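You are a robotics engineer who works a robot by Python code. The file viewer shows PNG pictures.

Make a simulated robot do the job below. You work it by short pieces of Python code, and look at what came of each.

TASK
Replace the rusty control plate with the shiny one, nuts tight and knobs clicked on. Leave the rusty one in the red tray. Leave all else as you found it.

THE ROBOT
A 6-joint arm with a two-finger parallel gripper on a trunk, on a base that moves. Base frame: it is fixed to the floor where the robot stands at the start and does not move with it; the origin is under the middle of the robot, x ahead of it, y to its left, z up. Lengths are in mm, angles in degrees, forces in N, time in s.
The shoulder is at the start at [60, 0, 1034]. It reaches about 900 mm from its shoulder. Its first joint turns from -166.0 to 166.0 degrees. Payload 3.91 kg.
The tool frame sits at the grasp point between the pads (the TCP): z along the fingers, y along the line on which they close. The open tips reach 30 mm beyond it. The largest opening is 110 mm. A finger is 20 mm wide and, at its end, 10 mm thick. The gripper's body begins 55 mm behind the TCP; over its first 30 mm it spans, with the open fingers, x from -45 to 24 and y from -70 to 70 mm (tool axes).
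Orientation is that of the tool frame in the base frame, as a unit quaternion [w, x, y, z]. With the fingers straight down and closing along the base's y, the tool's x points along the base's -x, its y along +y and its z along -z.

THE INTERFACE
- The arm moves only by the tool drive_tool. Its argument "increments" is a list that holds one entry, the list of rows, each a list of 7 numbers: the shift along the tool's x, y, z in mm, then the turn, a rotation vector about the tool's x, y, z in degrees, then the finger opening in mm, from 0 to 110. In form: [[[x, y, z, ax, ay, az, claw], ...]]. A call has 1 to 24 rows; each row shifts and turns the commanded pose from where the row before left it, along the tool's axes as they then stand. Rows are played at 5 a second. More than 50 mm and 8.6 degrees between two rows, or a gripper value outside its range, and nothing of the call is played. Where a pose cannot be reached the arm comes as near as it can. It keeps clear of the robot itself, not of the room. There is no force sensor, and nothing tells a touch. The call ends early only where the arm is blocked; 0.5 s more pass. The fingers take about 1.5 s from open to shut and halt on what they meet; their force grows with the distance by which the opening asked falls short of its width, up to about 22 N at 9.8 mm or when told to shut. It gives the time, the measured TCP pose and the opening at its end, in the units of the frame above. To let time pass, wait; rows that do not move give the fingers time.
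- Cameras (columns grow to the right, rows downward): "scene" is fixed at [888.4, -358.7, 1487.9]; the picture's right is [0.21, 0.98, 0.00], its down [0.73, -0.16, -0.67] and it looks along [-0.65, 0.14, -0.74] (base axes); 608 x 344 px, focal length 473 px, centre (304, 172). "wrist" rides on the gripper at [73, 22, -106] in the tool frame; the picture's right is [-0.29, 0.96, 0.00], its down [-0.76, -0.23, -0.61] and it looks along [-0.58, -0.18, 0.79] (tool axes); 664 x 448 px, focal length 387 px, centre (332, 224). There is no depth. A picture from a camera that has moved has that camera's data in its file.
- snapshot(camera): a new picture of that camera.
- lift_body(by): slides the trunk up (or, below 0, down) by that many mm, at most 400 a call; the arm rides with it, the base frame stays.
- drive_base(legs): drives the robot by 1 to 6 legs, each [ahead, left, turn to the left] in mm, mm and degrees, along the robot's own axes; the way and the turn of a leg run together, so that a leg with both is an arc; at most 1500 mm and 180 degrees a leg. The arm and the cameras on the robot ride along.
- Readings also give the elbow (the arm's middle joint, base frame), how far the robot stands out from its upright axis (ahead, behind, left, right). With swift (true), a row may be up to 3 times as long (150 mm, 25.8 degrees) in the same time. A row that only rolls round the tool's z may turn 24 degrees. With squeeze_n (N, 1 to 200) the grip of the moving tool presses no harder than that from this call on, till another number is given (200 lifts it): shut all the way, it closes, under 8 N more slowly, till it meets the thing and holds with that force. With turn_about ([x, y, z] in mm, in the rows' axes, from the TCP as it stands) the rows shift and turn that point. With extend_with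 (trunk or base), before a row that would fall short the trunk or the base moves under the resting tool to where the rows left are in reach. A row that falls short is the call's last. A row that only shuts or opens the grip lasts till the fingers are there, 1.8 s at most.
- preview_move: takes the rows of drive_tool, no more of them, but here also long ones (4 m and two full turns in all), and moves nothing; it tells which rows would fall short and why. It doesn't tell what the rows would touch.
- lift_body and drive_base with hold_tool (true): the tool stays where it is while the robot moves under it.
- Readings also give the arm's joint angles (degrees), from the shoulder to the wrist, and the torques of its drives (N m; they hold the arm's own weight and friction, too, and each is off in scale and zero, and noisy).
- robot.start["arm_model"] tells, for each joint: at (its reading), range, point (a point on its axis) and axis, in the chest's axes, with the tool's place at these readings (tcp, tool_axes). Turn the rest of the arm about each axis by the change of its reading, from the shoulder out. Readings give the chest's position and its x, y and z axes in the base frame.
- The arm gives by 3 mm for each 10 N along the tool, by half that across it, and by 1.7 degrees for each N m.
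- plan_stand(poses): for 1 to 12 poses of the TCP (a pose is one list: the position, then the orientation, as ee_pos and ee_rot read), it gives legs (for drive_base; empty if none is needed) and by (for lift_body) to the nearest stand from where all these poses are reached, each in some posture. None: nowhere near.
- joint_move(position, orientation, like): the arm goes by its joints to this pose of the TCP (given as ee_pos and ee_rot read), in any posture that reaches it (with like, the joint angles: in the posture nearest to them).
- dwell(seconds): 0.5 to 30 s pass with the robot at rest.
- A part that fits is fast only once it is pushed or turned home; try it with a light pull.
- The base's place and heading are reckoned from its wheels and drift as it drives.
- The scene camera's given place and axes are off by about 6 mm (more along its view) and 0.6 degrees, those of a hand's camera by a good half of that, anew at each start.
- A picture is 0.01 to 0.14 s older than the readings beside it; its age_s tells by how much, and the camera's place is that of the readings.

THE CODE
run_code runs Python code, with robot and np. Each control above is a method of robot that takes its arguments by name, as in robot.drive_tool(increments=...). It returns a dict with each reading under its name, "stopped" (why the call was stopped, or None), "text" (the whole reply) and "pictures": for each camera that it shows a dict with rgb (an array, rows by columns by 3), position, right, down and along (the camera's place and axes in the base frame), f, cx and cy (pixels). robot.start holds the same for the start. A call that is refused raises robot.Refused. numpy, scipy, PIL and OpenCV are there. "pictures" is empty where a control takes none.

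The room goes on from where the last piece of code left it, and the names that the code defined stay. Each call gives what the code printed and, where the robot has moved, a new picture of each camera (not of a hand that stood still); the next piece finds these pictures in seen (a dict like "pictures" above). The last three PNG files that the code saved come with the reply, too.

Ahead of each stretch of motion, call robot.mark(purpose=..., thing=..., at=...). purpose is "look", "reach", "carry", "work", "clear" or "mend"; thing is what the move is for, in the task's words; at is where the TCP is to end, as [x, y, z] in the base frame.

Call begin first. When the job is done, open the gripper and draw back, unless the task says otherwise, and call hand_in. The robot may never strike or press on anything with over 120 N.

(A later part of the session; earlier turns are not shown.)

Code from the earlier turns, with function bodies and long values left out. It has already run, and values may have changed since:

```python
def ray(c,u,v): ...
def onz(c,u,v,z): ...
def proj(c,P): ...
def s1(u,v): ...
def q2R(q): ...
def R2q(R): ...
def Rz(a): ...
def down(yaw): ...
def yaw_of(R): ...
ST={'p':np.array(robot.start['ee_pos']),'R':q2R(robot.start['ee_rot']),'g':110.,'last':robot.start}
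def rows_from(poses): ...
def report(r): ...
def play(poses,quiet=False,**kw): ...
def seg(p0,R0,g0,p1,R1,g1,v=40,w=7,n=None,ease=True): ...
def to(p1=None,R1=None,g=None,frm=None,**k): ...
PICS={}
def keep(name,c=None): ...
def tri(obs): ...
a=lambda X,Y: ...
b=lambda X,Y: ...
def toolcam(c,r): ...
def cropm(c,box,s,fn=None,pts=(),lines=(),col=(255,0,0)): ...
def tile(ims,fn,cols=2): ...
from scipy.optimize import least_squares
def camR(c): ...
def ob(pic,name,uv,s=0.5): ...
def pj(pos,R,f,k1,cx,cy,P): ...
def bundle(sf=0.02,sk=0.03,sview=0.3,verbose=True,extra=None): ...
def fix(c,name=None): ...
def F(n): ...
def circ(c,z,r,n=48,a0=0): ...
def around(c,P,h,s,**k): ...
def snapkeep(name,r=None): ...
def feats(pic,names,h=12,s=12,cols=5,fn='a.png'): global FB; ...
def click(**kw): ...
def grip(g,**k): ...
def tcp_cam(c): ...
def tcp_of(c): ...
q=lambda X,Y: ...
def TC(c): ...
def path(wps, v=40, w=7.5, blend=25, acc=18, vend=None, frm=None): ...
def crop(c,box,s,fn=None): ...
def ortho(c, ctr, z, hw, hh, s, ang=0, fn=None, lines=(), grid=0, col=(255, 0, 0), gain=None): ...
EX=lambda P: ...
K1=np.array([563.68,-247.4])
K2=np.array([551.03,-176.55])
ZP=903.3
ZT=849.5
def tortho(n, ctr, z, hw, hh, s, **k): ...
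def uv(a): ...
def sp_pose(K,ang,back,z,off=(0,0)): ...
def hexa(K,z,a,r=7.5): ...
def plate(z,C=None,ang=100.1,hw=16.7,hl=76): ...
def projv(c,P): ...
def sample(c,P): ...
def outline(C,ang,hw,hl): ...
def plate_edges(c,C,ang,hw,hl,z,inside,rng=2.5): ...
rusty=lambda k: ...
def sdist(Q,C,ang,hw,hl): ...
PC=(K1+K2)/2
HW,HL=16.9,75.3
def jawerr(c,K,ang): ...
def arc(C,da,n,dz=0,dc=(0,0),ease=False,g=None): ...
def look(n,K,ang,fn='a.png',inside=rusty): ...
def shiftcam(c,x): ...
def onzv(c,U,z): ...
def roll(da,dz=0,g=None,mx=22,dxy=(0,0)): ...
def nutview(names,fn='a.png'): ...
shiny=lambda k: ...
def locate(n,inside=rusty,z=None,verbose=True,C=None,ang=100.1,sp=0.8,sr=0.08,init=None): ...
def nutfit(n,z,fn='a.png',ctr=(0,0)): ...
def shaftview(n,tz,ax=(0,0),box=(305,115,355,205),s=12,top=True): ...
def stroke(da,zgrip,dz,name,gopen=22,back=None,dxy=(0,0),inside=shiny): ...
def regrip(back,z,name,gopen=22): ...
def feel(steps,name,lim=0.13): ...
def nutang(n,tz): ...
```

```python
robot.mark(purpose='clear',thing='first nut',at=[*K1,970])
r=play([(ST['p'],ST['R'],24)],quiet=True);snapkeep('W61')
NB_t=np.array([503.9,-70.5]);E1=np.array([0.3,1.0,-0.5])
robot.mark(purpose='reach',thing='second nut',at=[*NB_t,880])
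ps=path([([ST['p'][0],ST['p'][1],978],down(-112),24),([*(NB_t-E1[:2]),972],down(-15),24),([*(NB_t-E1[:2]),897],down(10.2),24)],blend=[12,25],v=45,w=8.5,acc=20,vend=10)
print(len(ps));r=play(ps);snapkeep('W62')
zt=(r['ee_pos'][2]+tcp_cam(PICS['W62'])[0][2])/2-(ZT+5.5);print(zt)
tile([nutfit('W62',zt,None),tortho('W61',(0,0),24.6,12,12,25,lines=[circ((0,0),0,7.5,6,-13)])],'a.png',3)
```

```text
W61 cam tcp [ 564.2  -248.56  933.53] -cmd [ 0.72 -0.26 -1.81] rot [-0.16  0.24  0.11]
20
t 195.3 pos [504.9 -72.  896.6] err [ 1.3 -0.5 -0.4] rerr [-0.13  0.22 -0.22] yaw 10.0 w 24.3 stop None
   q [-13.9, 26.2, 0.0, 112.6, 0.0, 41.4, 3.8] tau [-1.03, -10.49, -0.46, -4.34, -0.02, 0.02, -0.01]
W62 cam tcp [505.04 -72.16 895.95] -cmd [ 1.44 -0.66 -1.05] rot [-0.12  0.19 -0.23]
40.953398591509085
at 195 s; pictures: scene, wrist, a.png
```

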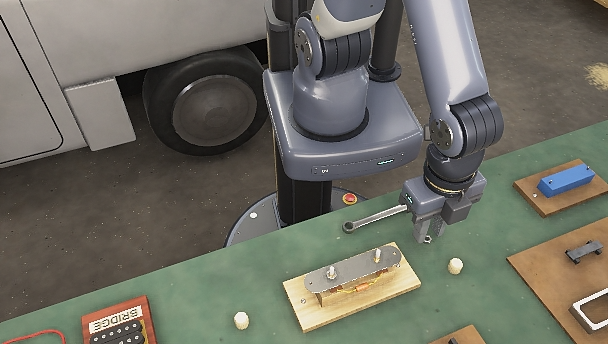

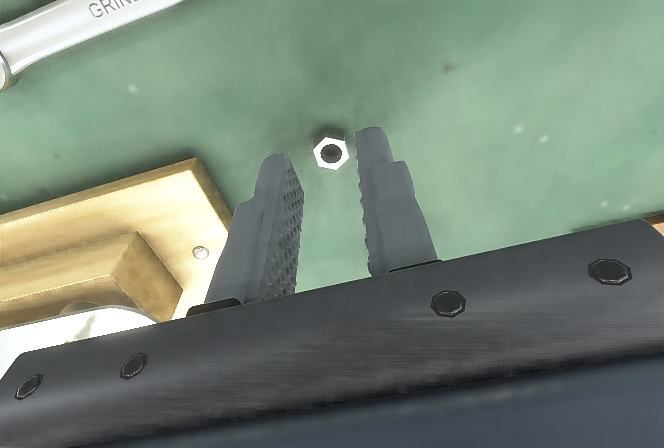

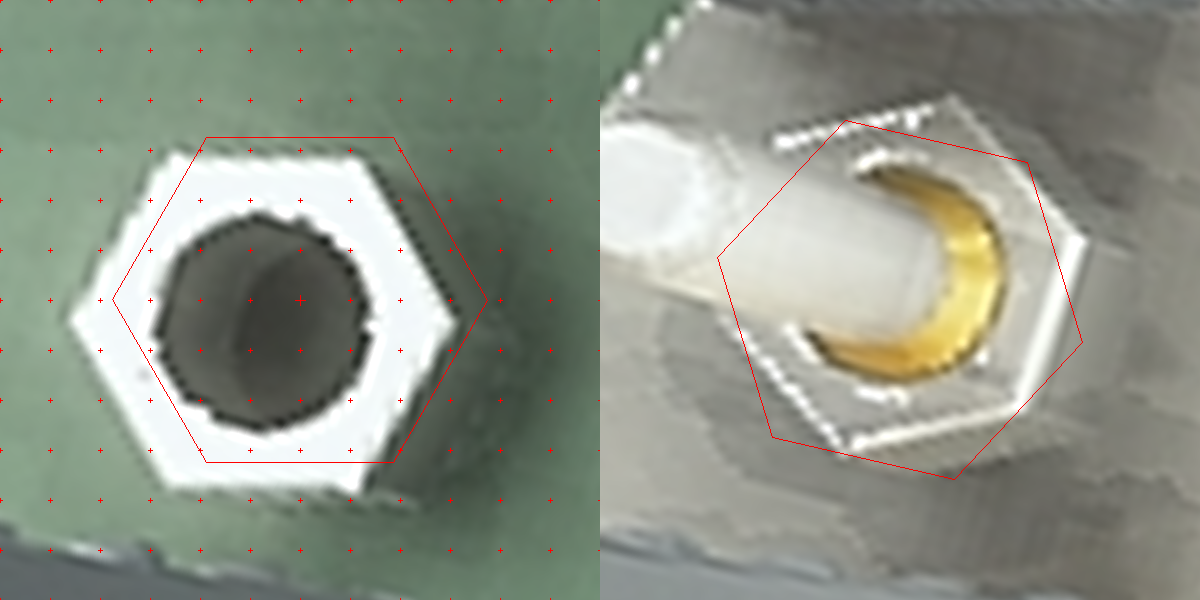

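```python
pm=ST['p']+ST['R'].apply([-0.8,0.85,0]);pm[2]=880.8
r=play(to(pm,None,22,v=9));snapkeep('W63')
r=grip(0);snapkeep('W64');assert 11.5<r['width']<13.2
robot.mark(purpose='carry',thing='second nut',at=[*K2,958])
tg=np.r_[K2,959.5]-np.array([0.3,0.8,-0.6])
ps=path([([pm[0],pm[1],974],down(65),None),([tg[0],tg[1],974],down(152),None),(tg,down(158),None)],blend=[30,6],v=40,w=8.5,acc=20,vend=8)
print(len(ps));r=play(ps);snapkeep('W65')
tz=(r['ee_pos'][2]+tcp_cam(PICS['W65'])[0][2])/2
tile([shaftview('W59',959.2,s=9),shaftview('W65',tz,s=9),shaftview('W64',tz,s=9)],'a.png',4)
```

```text
t 196.1 pos [504.1 -69.7 879.1] err [-0.14  0.82 -1.7 ] rerr [-0.14  0.33 -0.22] yaw 10.0 w 22.3 stop None
   q [-14.2, 28.7, 0.0, 112.9, -0.1, 38.6, 4.1] tau [-1.1, -10.38, -0.29, -3.42, 0.07, -0.06, -0.02]
W63 cam tcp [504.28 -70.28 879.11] -cmd [ 0.04  0.25 -1.69] rot [-0.19  0.28 -0.19]
t 196.9 pos [504.1 -69.8 879.1] err [-0.14  0.72 -1.7 ] rerr [-0.14  0.33 -0.1 ] yaw 10.1 w 12.5 stop None
   q [-14.1, 28.7, 0.0, 112.9, 0.0, 38.7, 4.0] tau [0.14, -11.03, -0.29, -3.81, -0.12, -0.04, -0.07]
W64 cam tcp [504.3  -70.38 879.09] -cmd [ 0.07  0.14 -1.71] rot [-0.17  0.3  -0.12]
21
t 201.7 pos [ 551.9 -177.1  959.1] err [ 1.17  0.25 -1.  ] rerr [-0.36 -0.05 -0.15] yaw 157.9 w 12.5 stop None
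   q [3.8, 22.5, 0.0, 102.5, -0.4, 54.8, -161.6] tau [-0.52, -11.97, -0.52, -5.27, -0.03, -0.08, -0.07]
W65 cam tcp [ 550.92 -176.89  959.31] -cmd [ 0.19  0.46 -0.79] rot [-0.31 -0.11 -0.14]
at 202 s; pictures: scene, wrist, a.png
```

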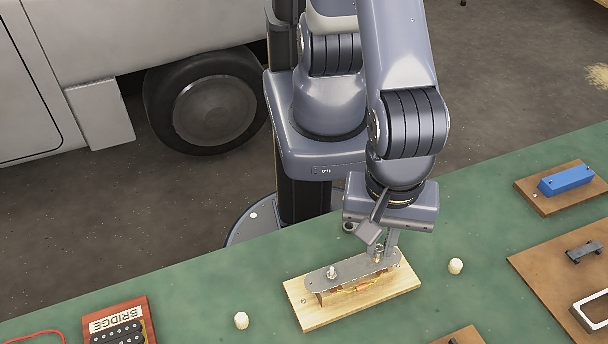

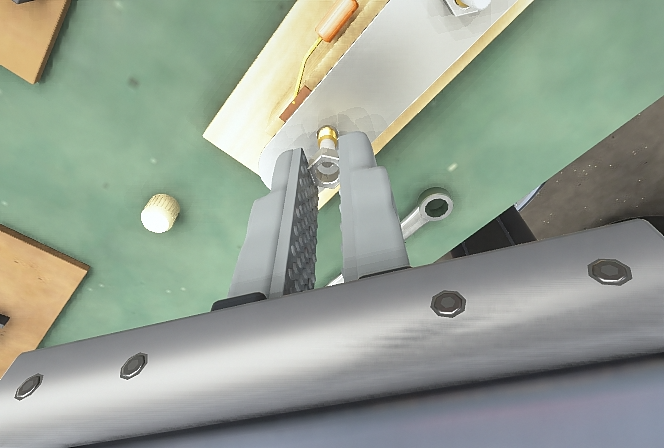

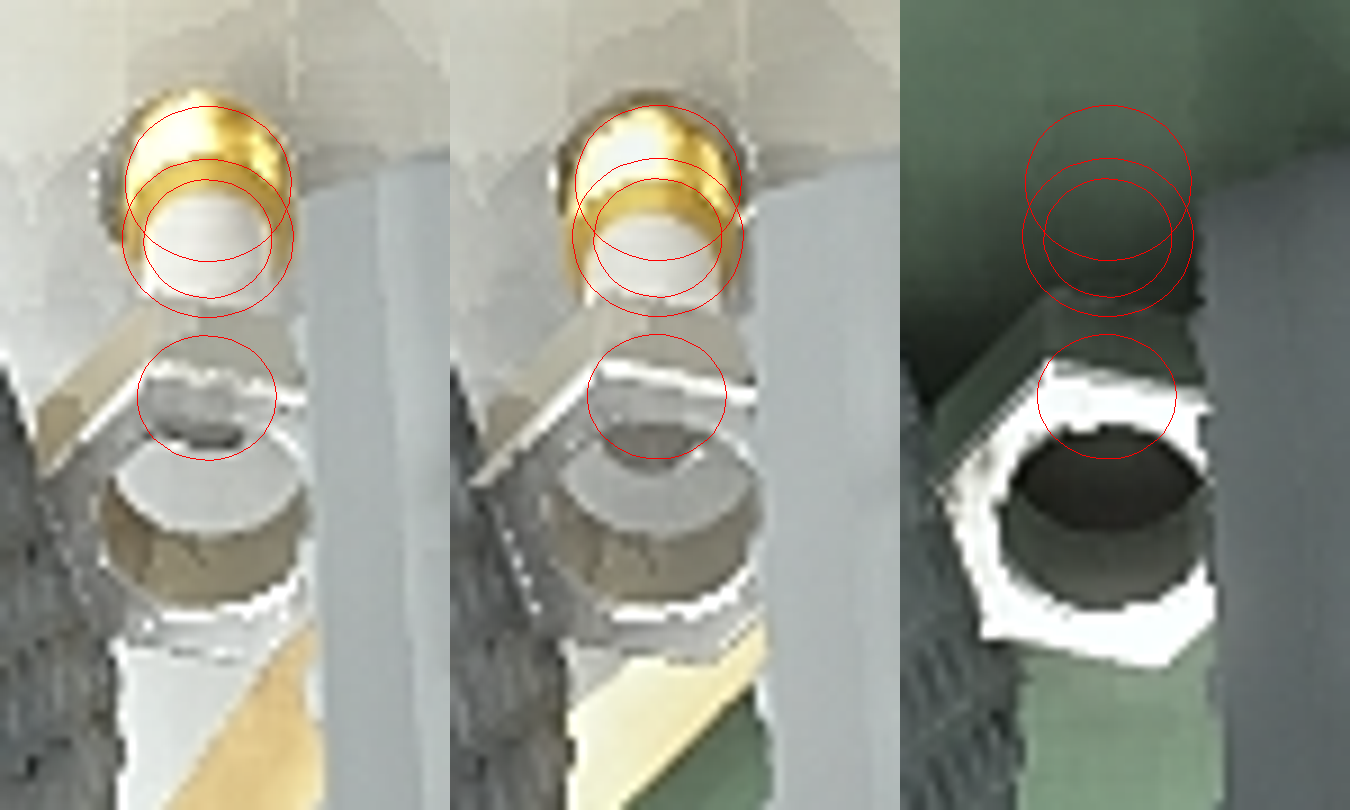

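```python
def pnp(n,clicks,sp=2,sz=0.8,sr=0.3):
    c=F(n)
    def f(x):
        d=shiftcam(c,x);return np.r_[np.ravel([(proj(d,P)-u)/0.4 for P,u in clicks]),x[:3]/[sp,sp,sz],x[3:]/[0.08,0.08,sr]]
    s=least_squares(f,np.zeros(6));d=shiftcam(c,s.x)
    print(n,'shift',s.x,'res px',np.round(s.fun[:2*len(clicks)]*0.4,1),'tcp',d['tp'],'-cmd',d['tp']-PICS[n]['cmd'][0],'yaw %.2f'%yaw_of(d['tR']));return d
feats('W65',['b3','speck','blockc','spA','spB'],h=16,s=12,cols=5,fn='a.png')
c=locate('W65',shiny,ang=98.65,sp=2,sr=0.4)
```

```text
W65 edges 89 shift [ 0.34  0.91 -0.27  0.01  0.   -0.28] res 0.36 tcp [ 551.26 -175.98  959.03] -cmd [ 0.53  1.37 -1.07] yaw 157.58
at 202 s; pictures: a.png
```

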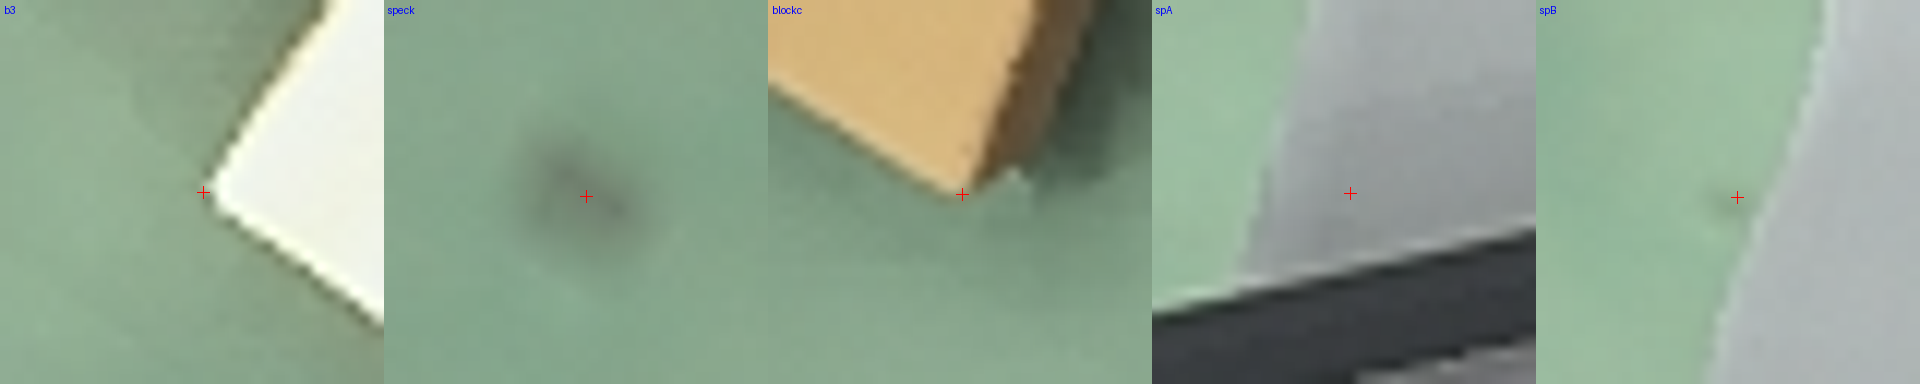

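```python
robot.mark(purpose='work',thing='second nut',at=[*K2,935])
pm=ST['p']+ST['R'].apply([-0.6,-0.3,1.0])
r=play([(pm,ST['R'],0)]+to([pm[0],pm[1],936.7],v=5.5,frm=(pm,ST['R'],0)));snapkeep('W66')
nutview(['W60','W66'])
```

```text
t 203.5 pos [ 550.8 -177.   936.6] err [ 0.51 -0.15 -0.1 ] rerr [-0.36 -0.05 -0.15] yaw 157.9 w 12.5 stop None
   q [3.7, 25.0, 0.0, 103.8, -0.4, 51.0, -161.4] tau [-0.53, -9.59, -0.69, -4.97, 0.2, -0.24, -0.09]
W66 cam tcp [ 550.38 -176.78  936.81] -cmd [0.1  0.07 0.11] rot [-0.35 -0.07 -0.18]
at 204 s; pictures: scene, wrist, a.png
```

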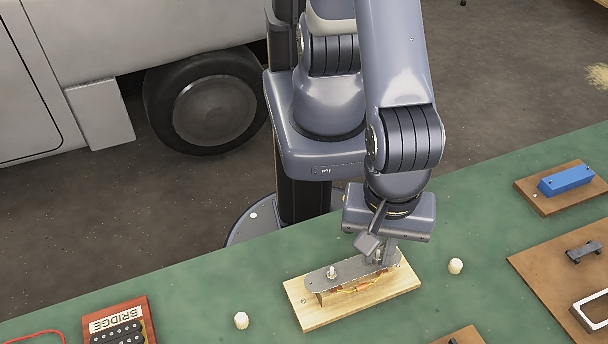

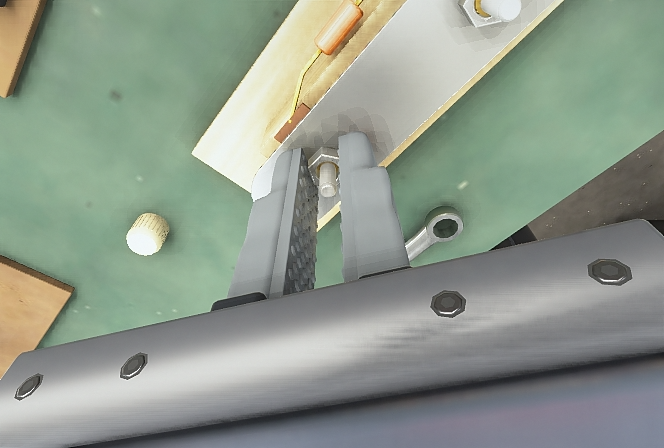

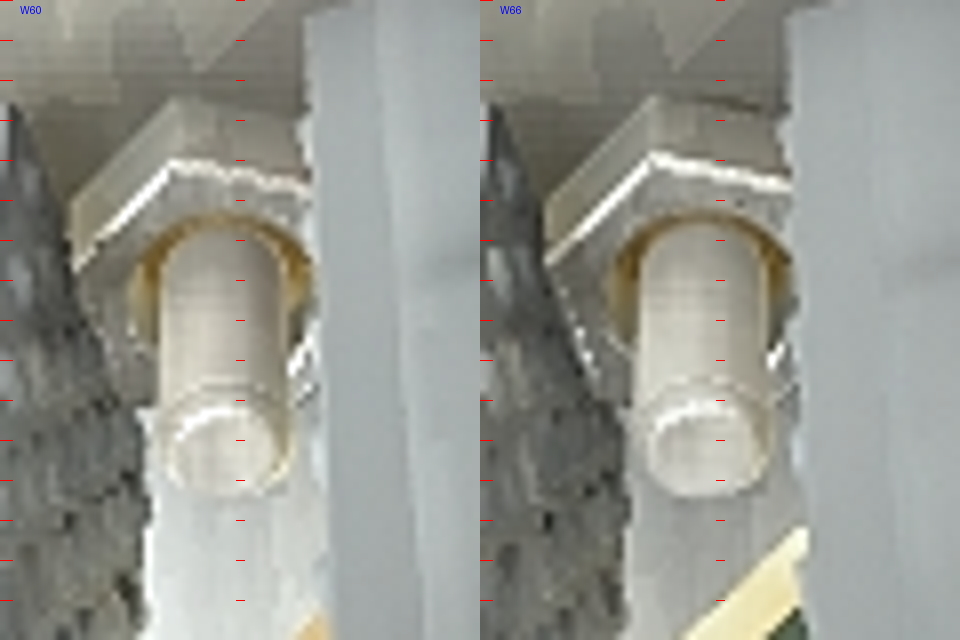

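```python
r=play(roll(-318,dz=-0.5,mx=23.5));snapkeep('WS2_1b');c=locate('WS2_1b',shiny,ang=98.65,sp=2,sr=0.4)
nutview(['W60','WS1_1b','W66','WS2_1b'])
```

```text
t 206.9 pos [ 552.5 -176.1  935.8] err [ 2.21  0.75 -0.4 ] rerr [0.07 0.25 0.15] yaw -159.9 w 12.5 stop None
   q [3.9, 25.3, 0.0, 103.6, 0.0, 51.3, 155.8] tau [-1.19, -11.3, -0.3, -5.26, 0.05, -0.11, -0.05]
WS2_1b cam tcp [ 551.06 -176.43  936.35] -cmd [0.78 0.42 0.15] rot [0.07 0.24 0.13]
WS2_1b edges 162 shift [ 0.52  0.98 -0.16 -0.01 -0.05 -0.73] res 0.33 tcp [ 551.58 -175.45  936.19] -cmd [ 1.3   1.39 -0.01] yaw -160.60
at 207 s; pictures: scene, wrist, a.png
```

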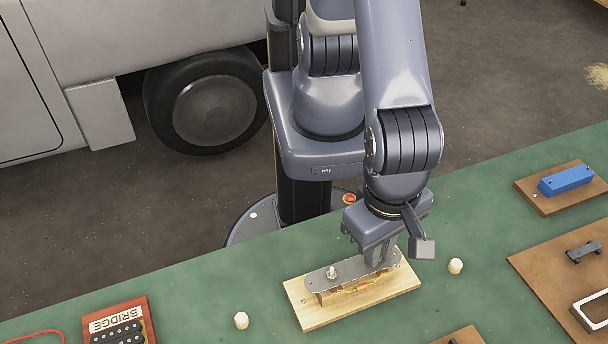

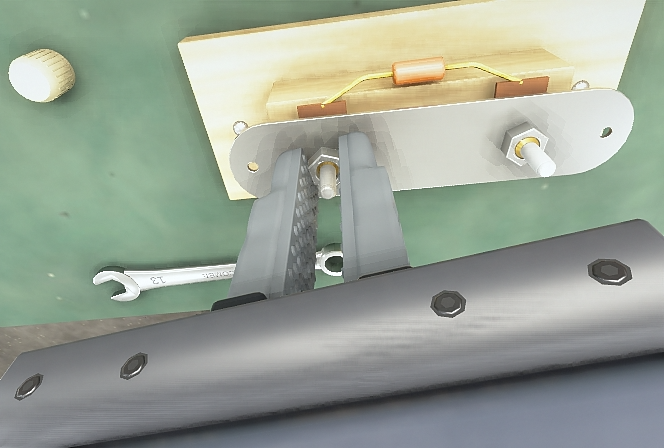

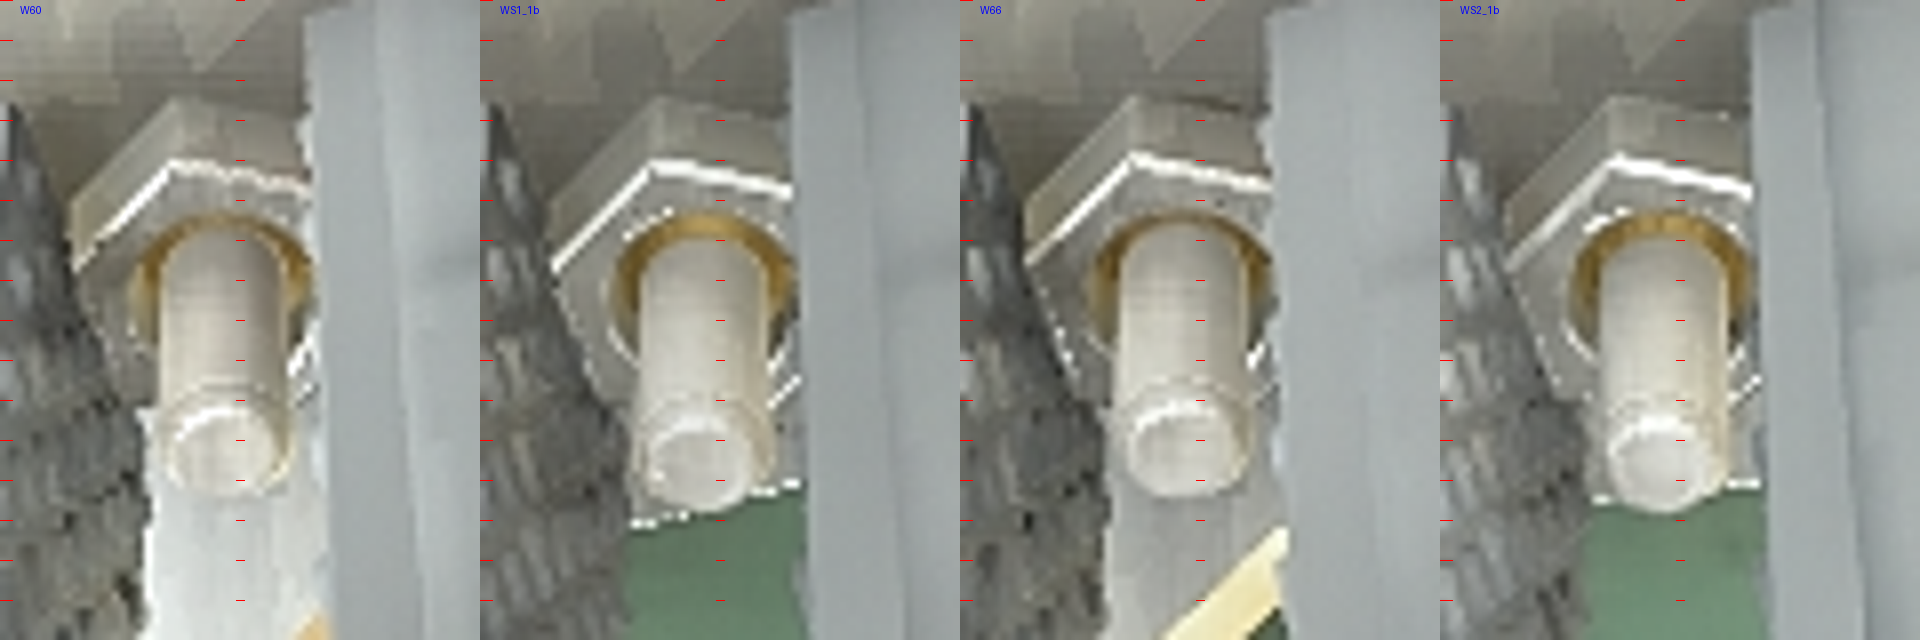

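```python
r=stroke(-300,936.8,-0.9,'WS2_2')
assert abs(r['joint torques'][6])<0.15 and r['width']<12.8
r=stroke(-300,936.5,-0.8,'WS2_3')
assert abs(r['joint torques'][6])<0.15 and r['width']<12.8
r=regrip(240,936.2,'WS2_4a')
def feel(steps,name,lim=0.15):
    tot=0
    for i,da in enumerate(steps):
        r=play(roll(da,dz=da/360,mx=22),quiet=True);tot+=da
        lag=(q2R(r['ee_rot'])*ST['R'].inv()).as_rotvec(degrees=True)[2]
        print(tot,'tau7',r['joint torques'][6],'w',r['width'],'lag %.2f'%lag,'z',r['ee_pos'][2],'tau',r['joint torques'][:6])
        if abs(r['joint torques'][6]+0.03)>lim or r['width']>12.9: break
    snapkeep(name);return tot
tot=feel([-165,-12,-12,-12,-15,-15],'WS2_4b')
nutview(['WS2_2b','WS2_3b','WS2_4a','WS2_4b'])
nutang('WS2_4b',24.8).save('b.png')
```

```text
WS2_2a cam tcp [ 550.98 -176.63  935.05] -cmd [ 0.7   0.22 -1.75] rot [-0.06  0.27  0.16]
grip w 12.3 tau [-0.21, -11.95, -0.66, -5.0, -0.11, -0.07, -0.05]
t 214.2 pos [ 551.  -177.3  935.4] err [ 0.71 -0.45 -0.5 ] rerr [-0.13  0.09  0.04] yaw -160.0 w 12.6 stop None
   q [3.9, 25.4, 0.0, 103.8, -0.2, 50.9, 156.0] tau [-1.31, -11.09, -0.37, -5.52, 0.14, -0.22, -0.05]
WS2_2b cam tcp [ 550.5  -177.12  935.61] -cmd [ 0.21 -0.27 -0.29] rot [-0.11  0.09  0.03]
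WS2_2b edges 164 shift [-0.2   1.47 -0.73  0.03 -0.04  0.66] res 0.35 tcp [ 550.3  -175.65  934.88] -cmd [ 0.01  1.2  -1.02] yaw -159.31
WS2_3a cam tcp [ 550.84 -176.52  934.22] -cmd [ 0.56  0.33 -2.28] rot [-0.11  0.39  0.04]
grip w 12.6 tau [-1.0, -11.72, -0.49, -5.35, 0.11, -0.37, 0.07]
t 221.8 pos [ 550.5 -176.7  934. ] err [ 0.21  0.15 -1.7 ] rerr [-0.13  0.09  0.15] yaw -159.9 w 12.6 stop None
   q [4.0, 25.4, 0.0, 103.9, 0.0, 50.7, 155.7] tau [-1.03, -11.44, -0.6, -5.36, 0.39, -0.3, 0.0]
WS2_3b cam tcp [ 550.03 -176.25  933.29] -cmd [-0.26  0.59 -2.41] rot [-0.02  0.04  0.12]
WS2_3b edges 172 shift [ 0.19  0.63  0.68  0.03 -0.04  0.81] res 0.35 tcp [ 550.22 -175.62  933.97] -cmd [-0.06  1.22 -1.73] yaw -159.08
t 225.7 pos [ 550.9 -176.2  934. ] err [ 0.61  0.65 -2.2 ] rerr [0.   0.   0.34] yaw 80.3 w 12.7 stop None
   q [3.9, 25.5, 0.0, 103.8, 0.1, 50.7, -84.5] tau [-0.32, -10.36, -0.5, -3.97, -0.08, 0.09, -0.12]
WS2_4a cam tcp [ 551.36 -176.07  933.85] -cmd [ 1.08  0.78 -2.35] rot [-0.02  0.04  0.37]
-165 tau7 0.07 w 12.6 lag 0.59 z 934.0 tau [-0.08, -9.94, -0.41, -4.27, -0.2, -0.1]
-177 tau7 0.09 w 12.7 lag 0.51 z 934.0 tau [-0.82, -9.95, -0.61, -3.7, 0.15, 0.37]
-189 tau7 0.13 w 12.7 lag 0.52 z 934.0 tau [-0.94, -9.32, -0.52, -3.63, 0.42, 0.33]
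WS2_4b cam tcp [ 550.67 -176.79  933.94] -cmd [ 0.39  0.06 -1.73] rot [-0.11  0.03  0.48]
at 229 s; pictures: scene, wrist, a.png, b.png
```

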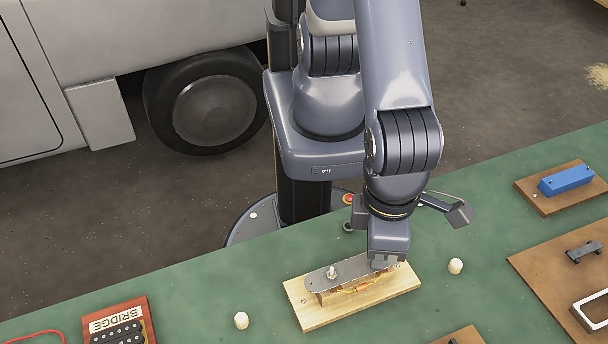

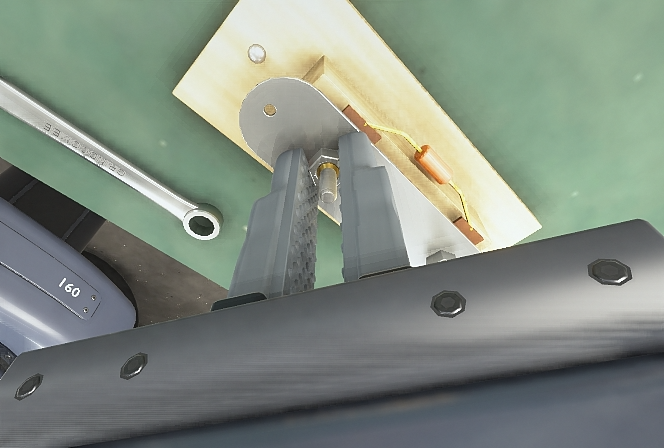

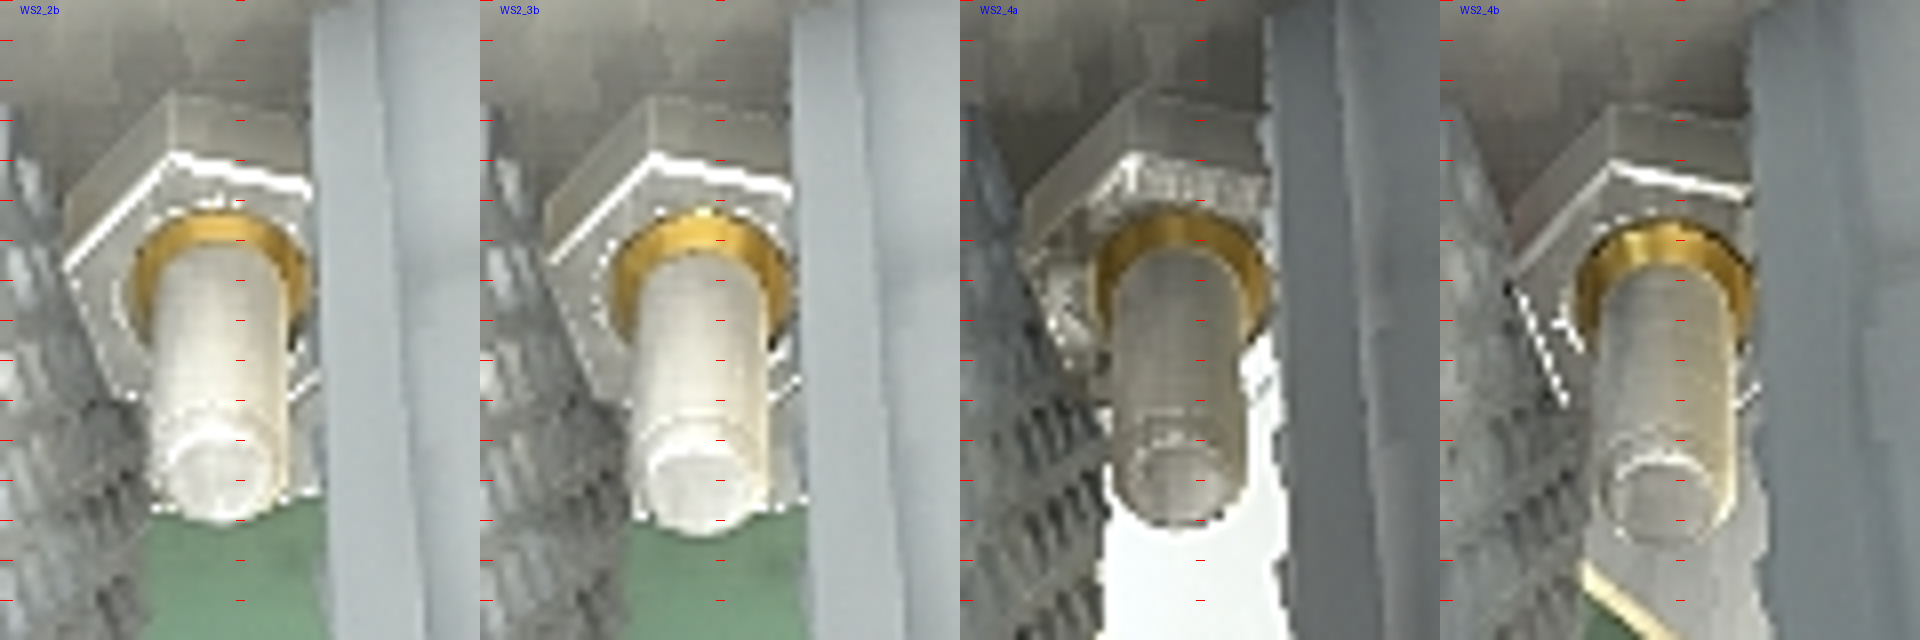

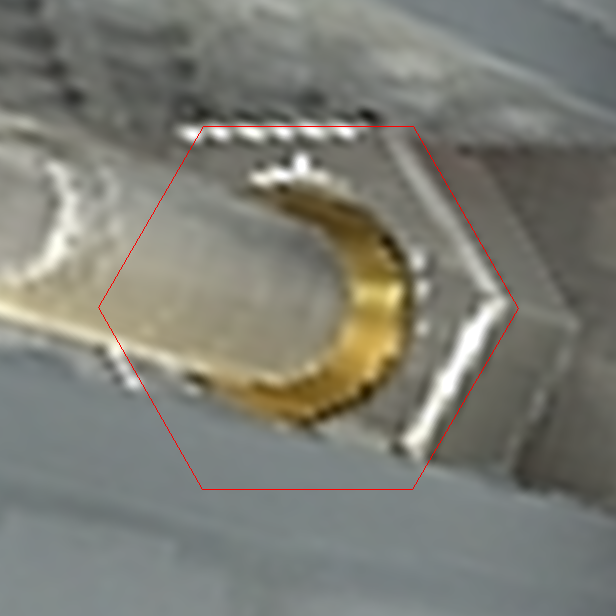

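```python
robot.mark(purpose='clear',thing='second nut',at=[*K2,970])
r=play([(ST['p']+[0,0,2],ST['R'],26)]);snapkeep('W67')
SPt=np.array([434.3,-88.4]);E1=np.array([0.6,0.5,-2.2])
robot.mark(purpose='reach',thing='spanner',at=[*SPt,881])
ps=path([([ST['p'][0],ST['p'][1],975],down(-105),28),([*(SPt-E1[:2]),960],down(-80),30),([*(SPt-E1[:2]),900],down(-78.5),30)],blend=[12,25],v=45,w=8.5,acc=18,vend=8)
print(len(ps),robot.preview_move(increments=[rows_from(ps)])['text'][:300]);r=play(ps);snapkeep('W68')
zt=(r['ee_pos'][2]+tcp_cam(PICS['W68'])[0][2])/2-855.5;print(zt)
tile([tortho('W68',(10,0),zt,55,20,14,grid=5),tortho('W15',(10,0),25.3,55,20,14,grid=5)],'a.png',1)
tortho('W67',(0,0),25.5,12,12,25,lines=[circ((0,0),0,7.5,6,2)],fn='b.png')
```

```text
t 230.0 pos [ 551.9 -177.1  935.1] err [ 1.61 -0.25 -2.58] rerr [-0.07  0.09  0.2 ] yaw -108.8 w 26.7 stop None
   q [3.9, 25.3, 0.0, 103.8, 0.0, 51.0, 104.8] tau [-0.67, -12.29, -0.73, -5.14, 0.02, -0.08, -0.01]
W67 cam tcp [ 550.81 -177.32  934.39] -cmd [ 0.52 -0.47 -3.28] rot [-0.08  0.1   0.19]
10 every row is in reach
t 232.7 pos [434.3 -89.1 898.2] err [ 0.6 -0.2 -1.8] rerr [-0.07 -0.09 -0.05] yaw -78.6 w 30.2 stop None
   q [-14.0, 17.9, 0.0, 125.4, -0.2, 36.8, 92.5] tau [-0.7, -8.76, -0.51, -3.89, 0.02, -0.04, -0.05]
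W68 cam tcp [433.62 -89.64 898.21] -cmd [-0.08 -0.74 -1.79] rot [-0.19  0.02  0.03]
42.714601634585506
at 233 s; pictures: scene, wrist, a.png, b.png
```

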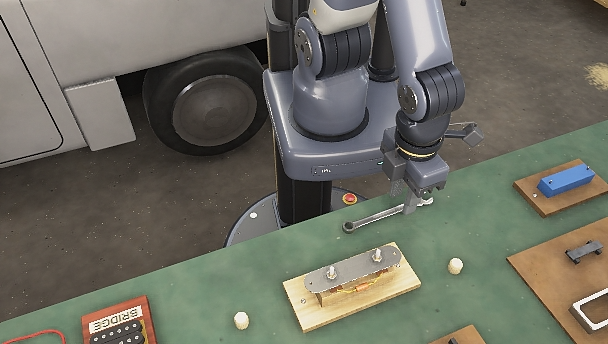

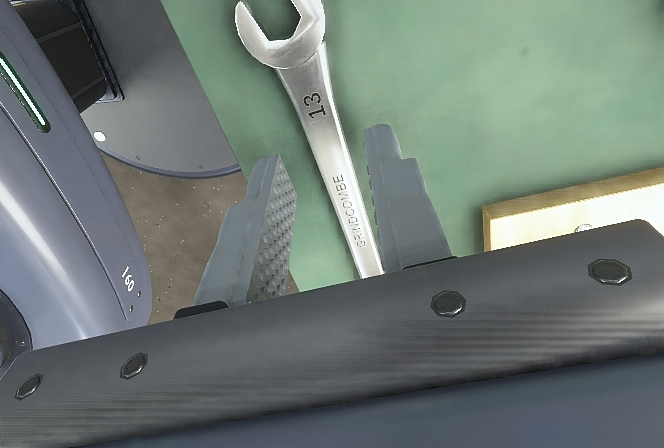

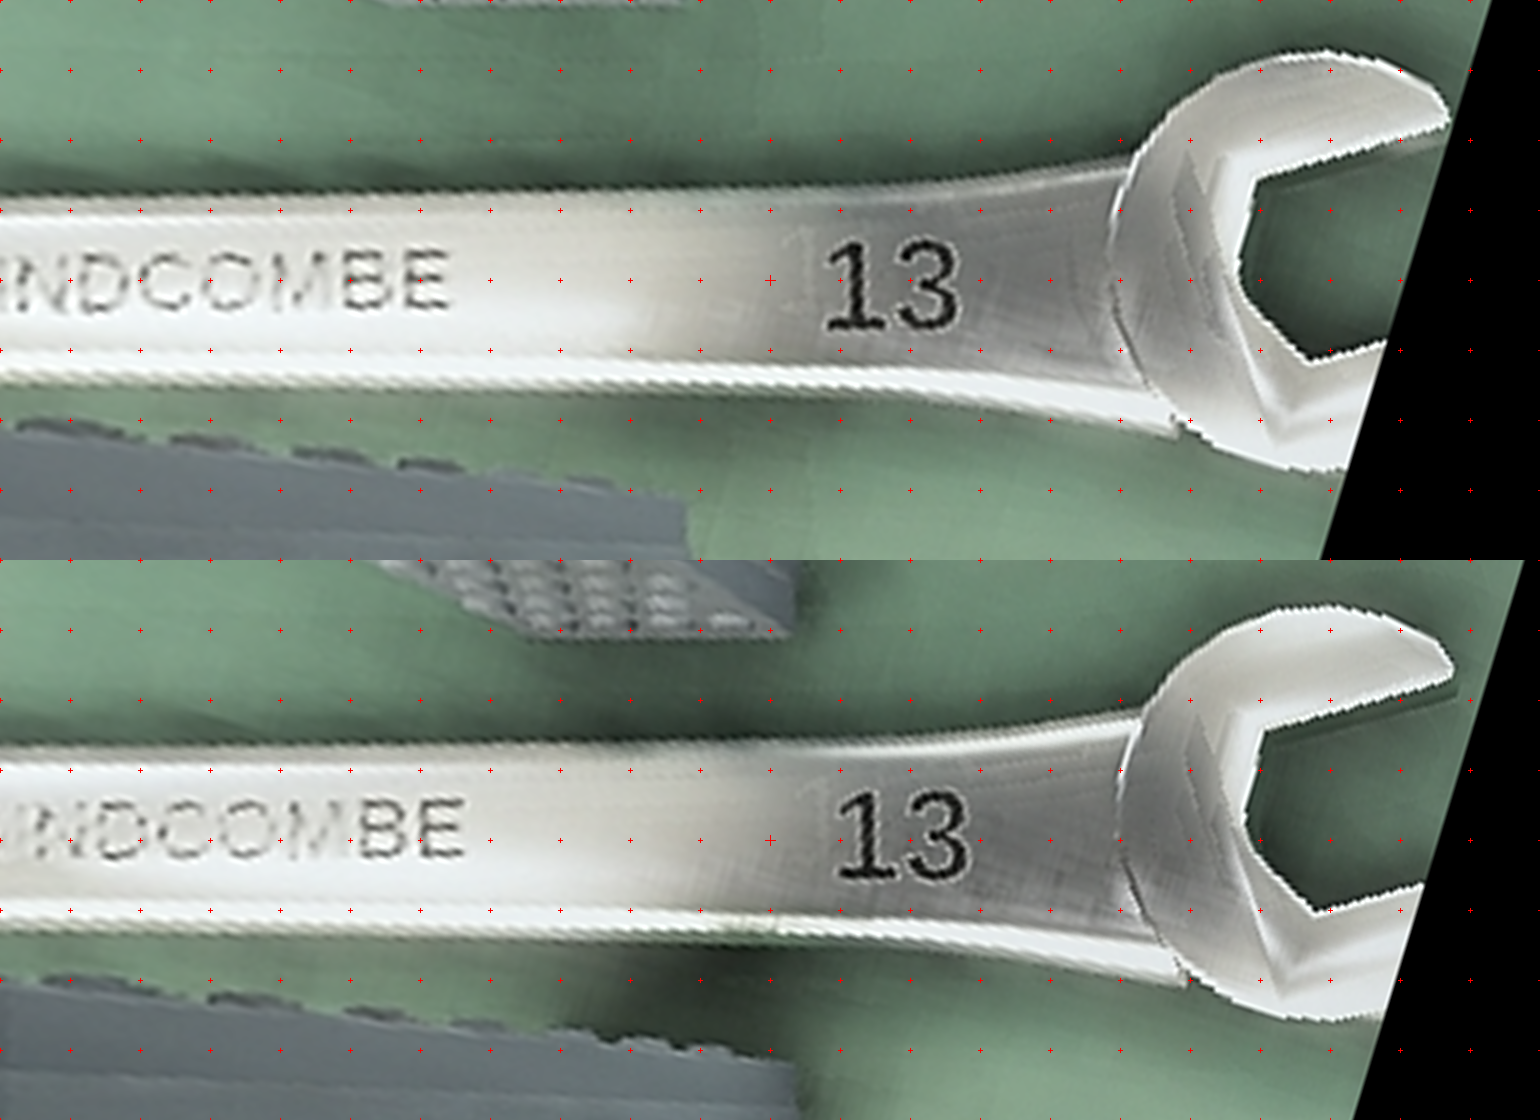

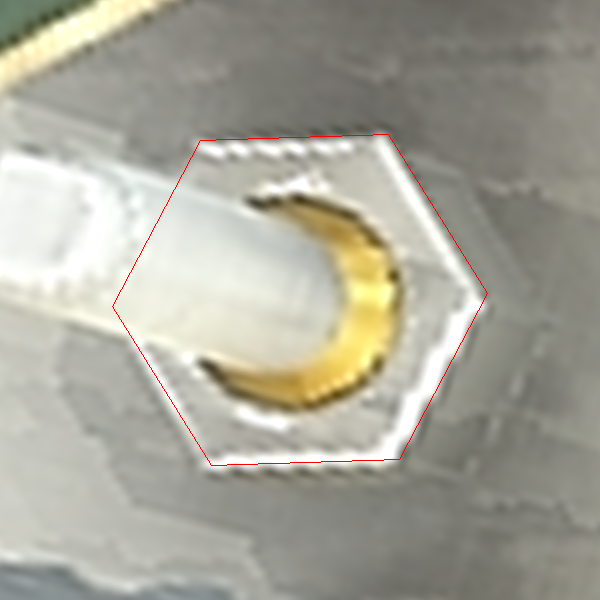

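```python
def platepose(c,z=ZP):
    E=plate_edges(c,PC,99.4,HW,HL,z,shiny)
    f=lambda x:sdist(E[:,:2],PC+x[:2],x[2],HW,HL)
    s=least_squares(f,[0,0,99.4],loss='soft_l1',f_scale=0.15);return s.x,len(E),np.median(np.abs(s.fun))
for n,z in(('W67',935.0),('WS2_3b',934.0),('WS2_2b',935.1),('WS2_4b',934.0)):
    c=F(n);c=shiftcam(c,np.r_[np.r_[K2,z]-c['tp'],0,0,0]);print(n,platepose(c))
pm=ST['p']+ST['R'].apply([-0.5,0.3,0]);pm[2]=882.5
r=play(to(pm,None,28,v=9));snapkeep('W69')
r=grip(0);snapkeep('W70');GSP2=(ST['p'].copy(),ST['R'])
tile([tortho(n,(40,0),25.3,25,18,18,grid=5) for n in('W16','W70')],'a.png')
```

```text
W67 (array([ 0.4 , -1.3 , 99.49]), 92, np.float64(0.16063584631846162))
WS2_3b (array([ 0.25, -1.09, 99.28]), 172, np.float64(0.16043617350380046))
WS2_2b (array([ 0.16, -1.15, 99.37]), 171, np.float64(0.18612193694341883))
WS2_4b (array([ 0.07, -1.6 , 99.3 ]), 93, np.float64(0.1461601230672862))
t 233.8 pos [435.4 -90.  880.9] err [ 1.31 -0.67 -1.6 ] rerr [-0.07 -0.09 -0.05] yaw -78.6 w 28.4 stop None
   q [-13.7, 21.2, 0.0, 126.0, -0.3, 33.0, 92.2] tau [-0.63, -9.15, -0.21, -3.21, -0.06, -0.06, -0.03]
W69 cam tcp [435.09 -90.05 880.09] -cmd [ 0.99 -0.72 -2.41] rot [-0.14 -0.01  0.04]
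t 234.6 pos [435.9 -89.5 880.8] err [ 1.81 -0.17 -1.7 ] rerr [-0.07 -0.09 -0.05] yaw -78.6 w 13.8 stop None
   q [-13.8, 21.2, 0.0, 125.9, -0.4, 32.9, 92.4] tau [-0.67, -8.52, -0.71, -2.74, -0.04, 0.12, -0.06]
W70 cam tcp [435.15 -89.27 880.54] -cmd [ 1.05  0.06 -1.96] rot [-0.21 -0.03 -0.01]
at 235 s; pictures: scene, wrist, a.png
```

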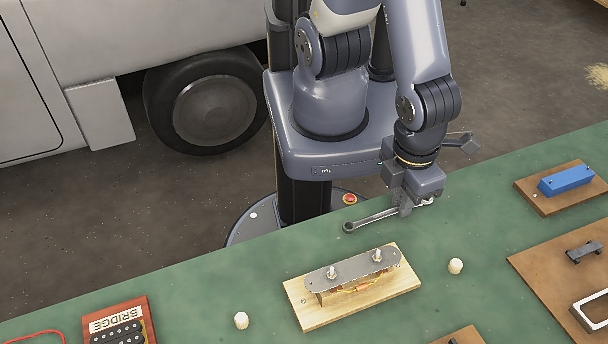

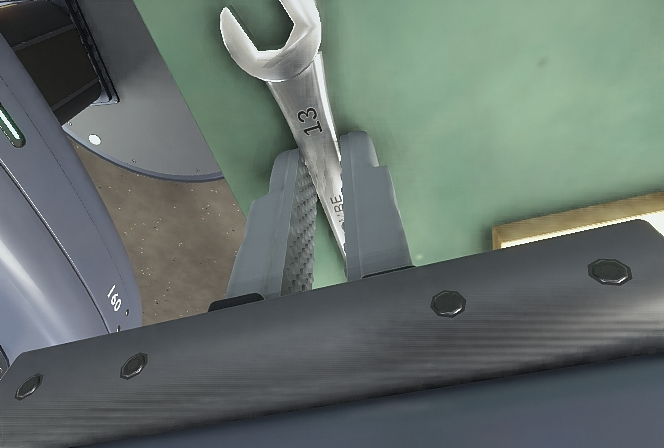

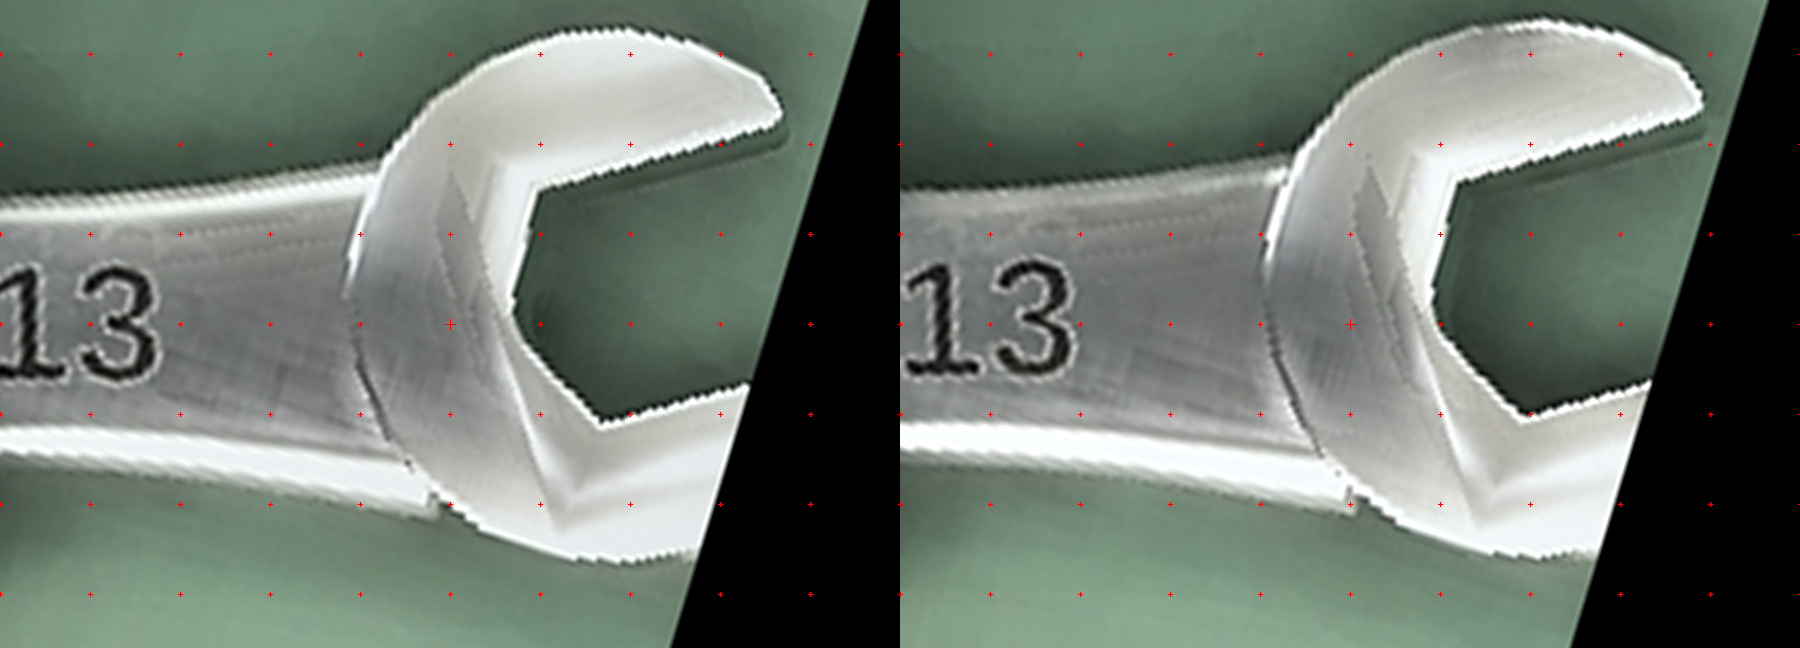

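```python
JAW=np.array([51.55,-2.4,0]);JA=15.4
PC2=PC+[0.2,-1.1];A2=99.35
def loc2(n,**k): return locate(n,shiny,C=PC2,ang=A2,sp=1.5,sr=0.25,**k)
P2,R2=sp_pose(K2,193.2,16.3,935.4+2.0,off=(-0.6,-0.6))
robot.mark(purpose='carry',thing='spanner to the second nut',at=list(P2))
ps=path([([ST['p'][0],ST['p'][1],978],down(-70),None),([P2[0],P2[1],978],R2,None),(P2,R2,None)],blend=[30,18],vend=5,acc=14,w=8.4)
print(len(ps));r=play(ps);snapkeep('W71');c=loc2('W71');d=jawerr(c,K2,193.2)
ortho(c,K2,909.7,35,22,20,193.2,fn='a.png',grid=5,lines=[hexa(K2,0,193.2)])
```

```text
17
t 238.5 pos [ 619.7 -173.5  934.9] err [ 1.8  -0.49 -2.5 ] rerr [-0.12 -0.23  0.02] yaw -2.2 w 13.8 stop None
   q [2.8, 33.5, 0.0, 90.8, -0.1, 55.5, -0.7] tau [-1.25, -14.65, -0.22, -5.89, -0.06, 0.05, 0.0]
W71 cam tcp [ 620.52 -173.91  934.7 ] -cmd [ 2.62 -0.9  -2.7 ] rot [-0.14 -0.24  0.01]
W71 edges 71 shift [-1.59  0.9  -0.71  0.01 -0.    0.07] res 0.35 tcp [ 618.94 -173.    933.98] -cmd [ 1.03  0.01 -3.42] yaw -2.12
jaw along -16.57 side 0.75 z 934.0 ang 193.3
at 238 s; pictures: scene, wrist, a.png
```

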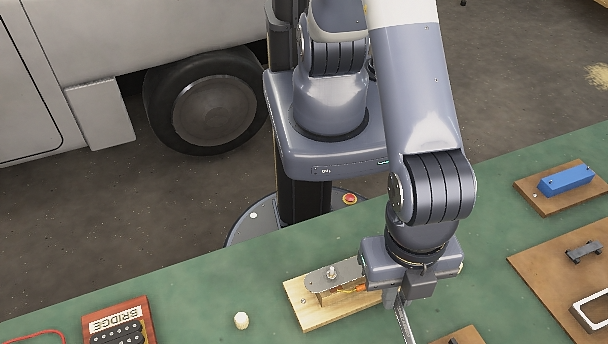

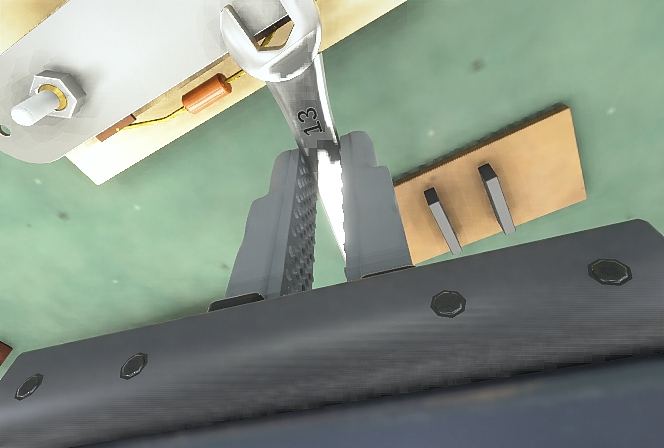

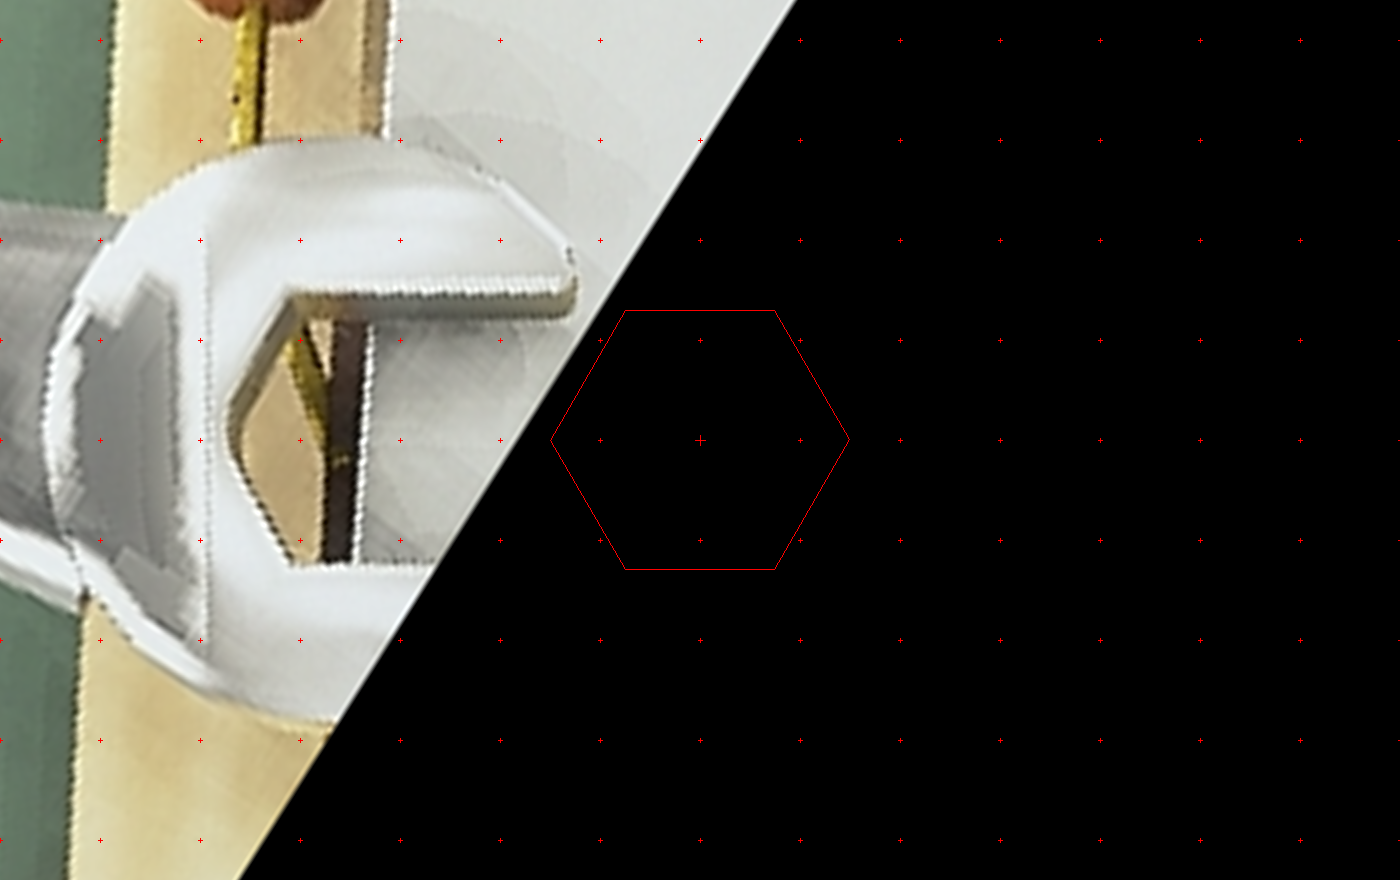

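```python
robot.mark(purpose='work',thing='second nut',at=list(sp_pose(K2,193.2,0,935)[0]))
r=play(to(ST['p']+np.r_[2.2*uv(193.2)-0.5*uv(283.2),0.9],n=2))
snapkeep('W72');c=loc2('W72');d=jawerr(c,K2,193.2)
ortho(c,K2,909.7,35,22,20,193.2,fn='a.png',grid=5,lines=[hexa(K2,0,193.2)])
```

```text
t 239.2 pos [ 617.  -173.2  933.9] err [ 1.35 -0.18 -4.4 ] rerr [-0.12 -0.23  0.02] yaw -2.2 w 13.8 stop None
   q [2.8, 33.2, 0.0, 91.2, -0.1, 55.4, -0.7] tau [-0.73, -15.0, -0.54, -5.58, -0.06, -0.05, -0.06]
W72 cam tcp [ 616.85 -173.59  934.19] -cmd [ 1.2  -0.57 -4.11] rot [-0.15 -0.19  0.03]
W72 edges 76 shift [ 0.02  0.55  0.09 -0.    0.    0.18] res 0.22 tcp [ 616.87 -173.04  934.28] -cmd [ 1.22 -0.02 -4.02] yaw -1.99
jaw along -14.53 side 0.43 z 934.3 ang 193.4
at 239 s; pictures: scene, wrist, a.png
```

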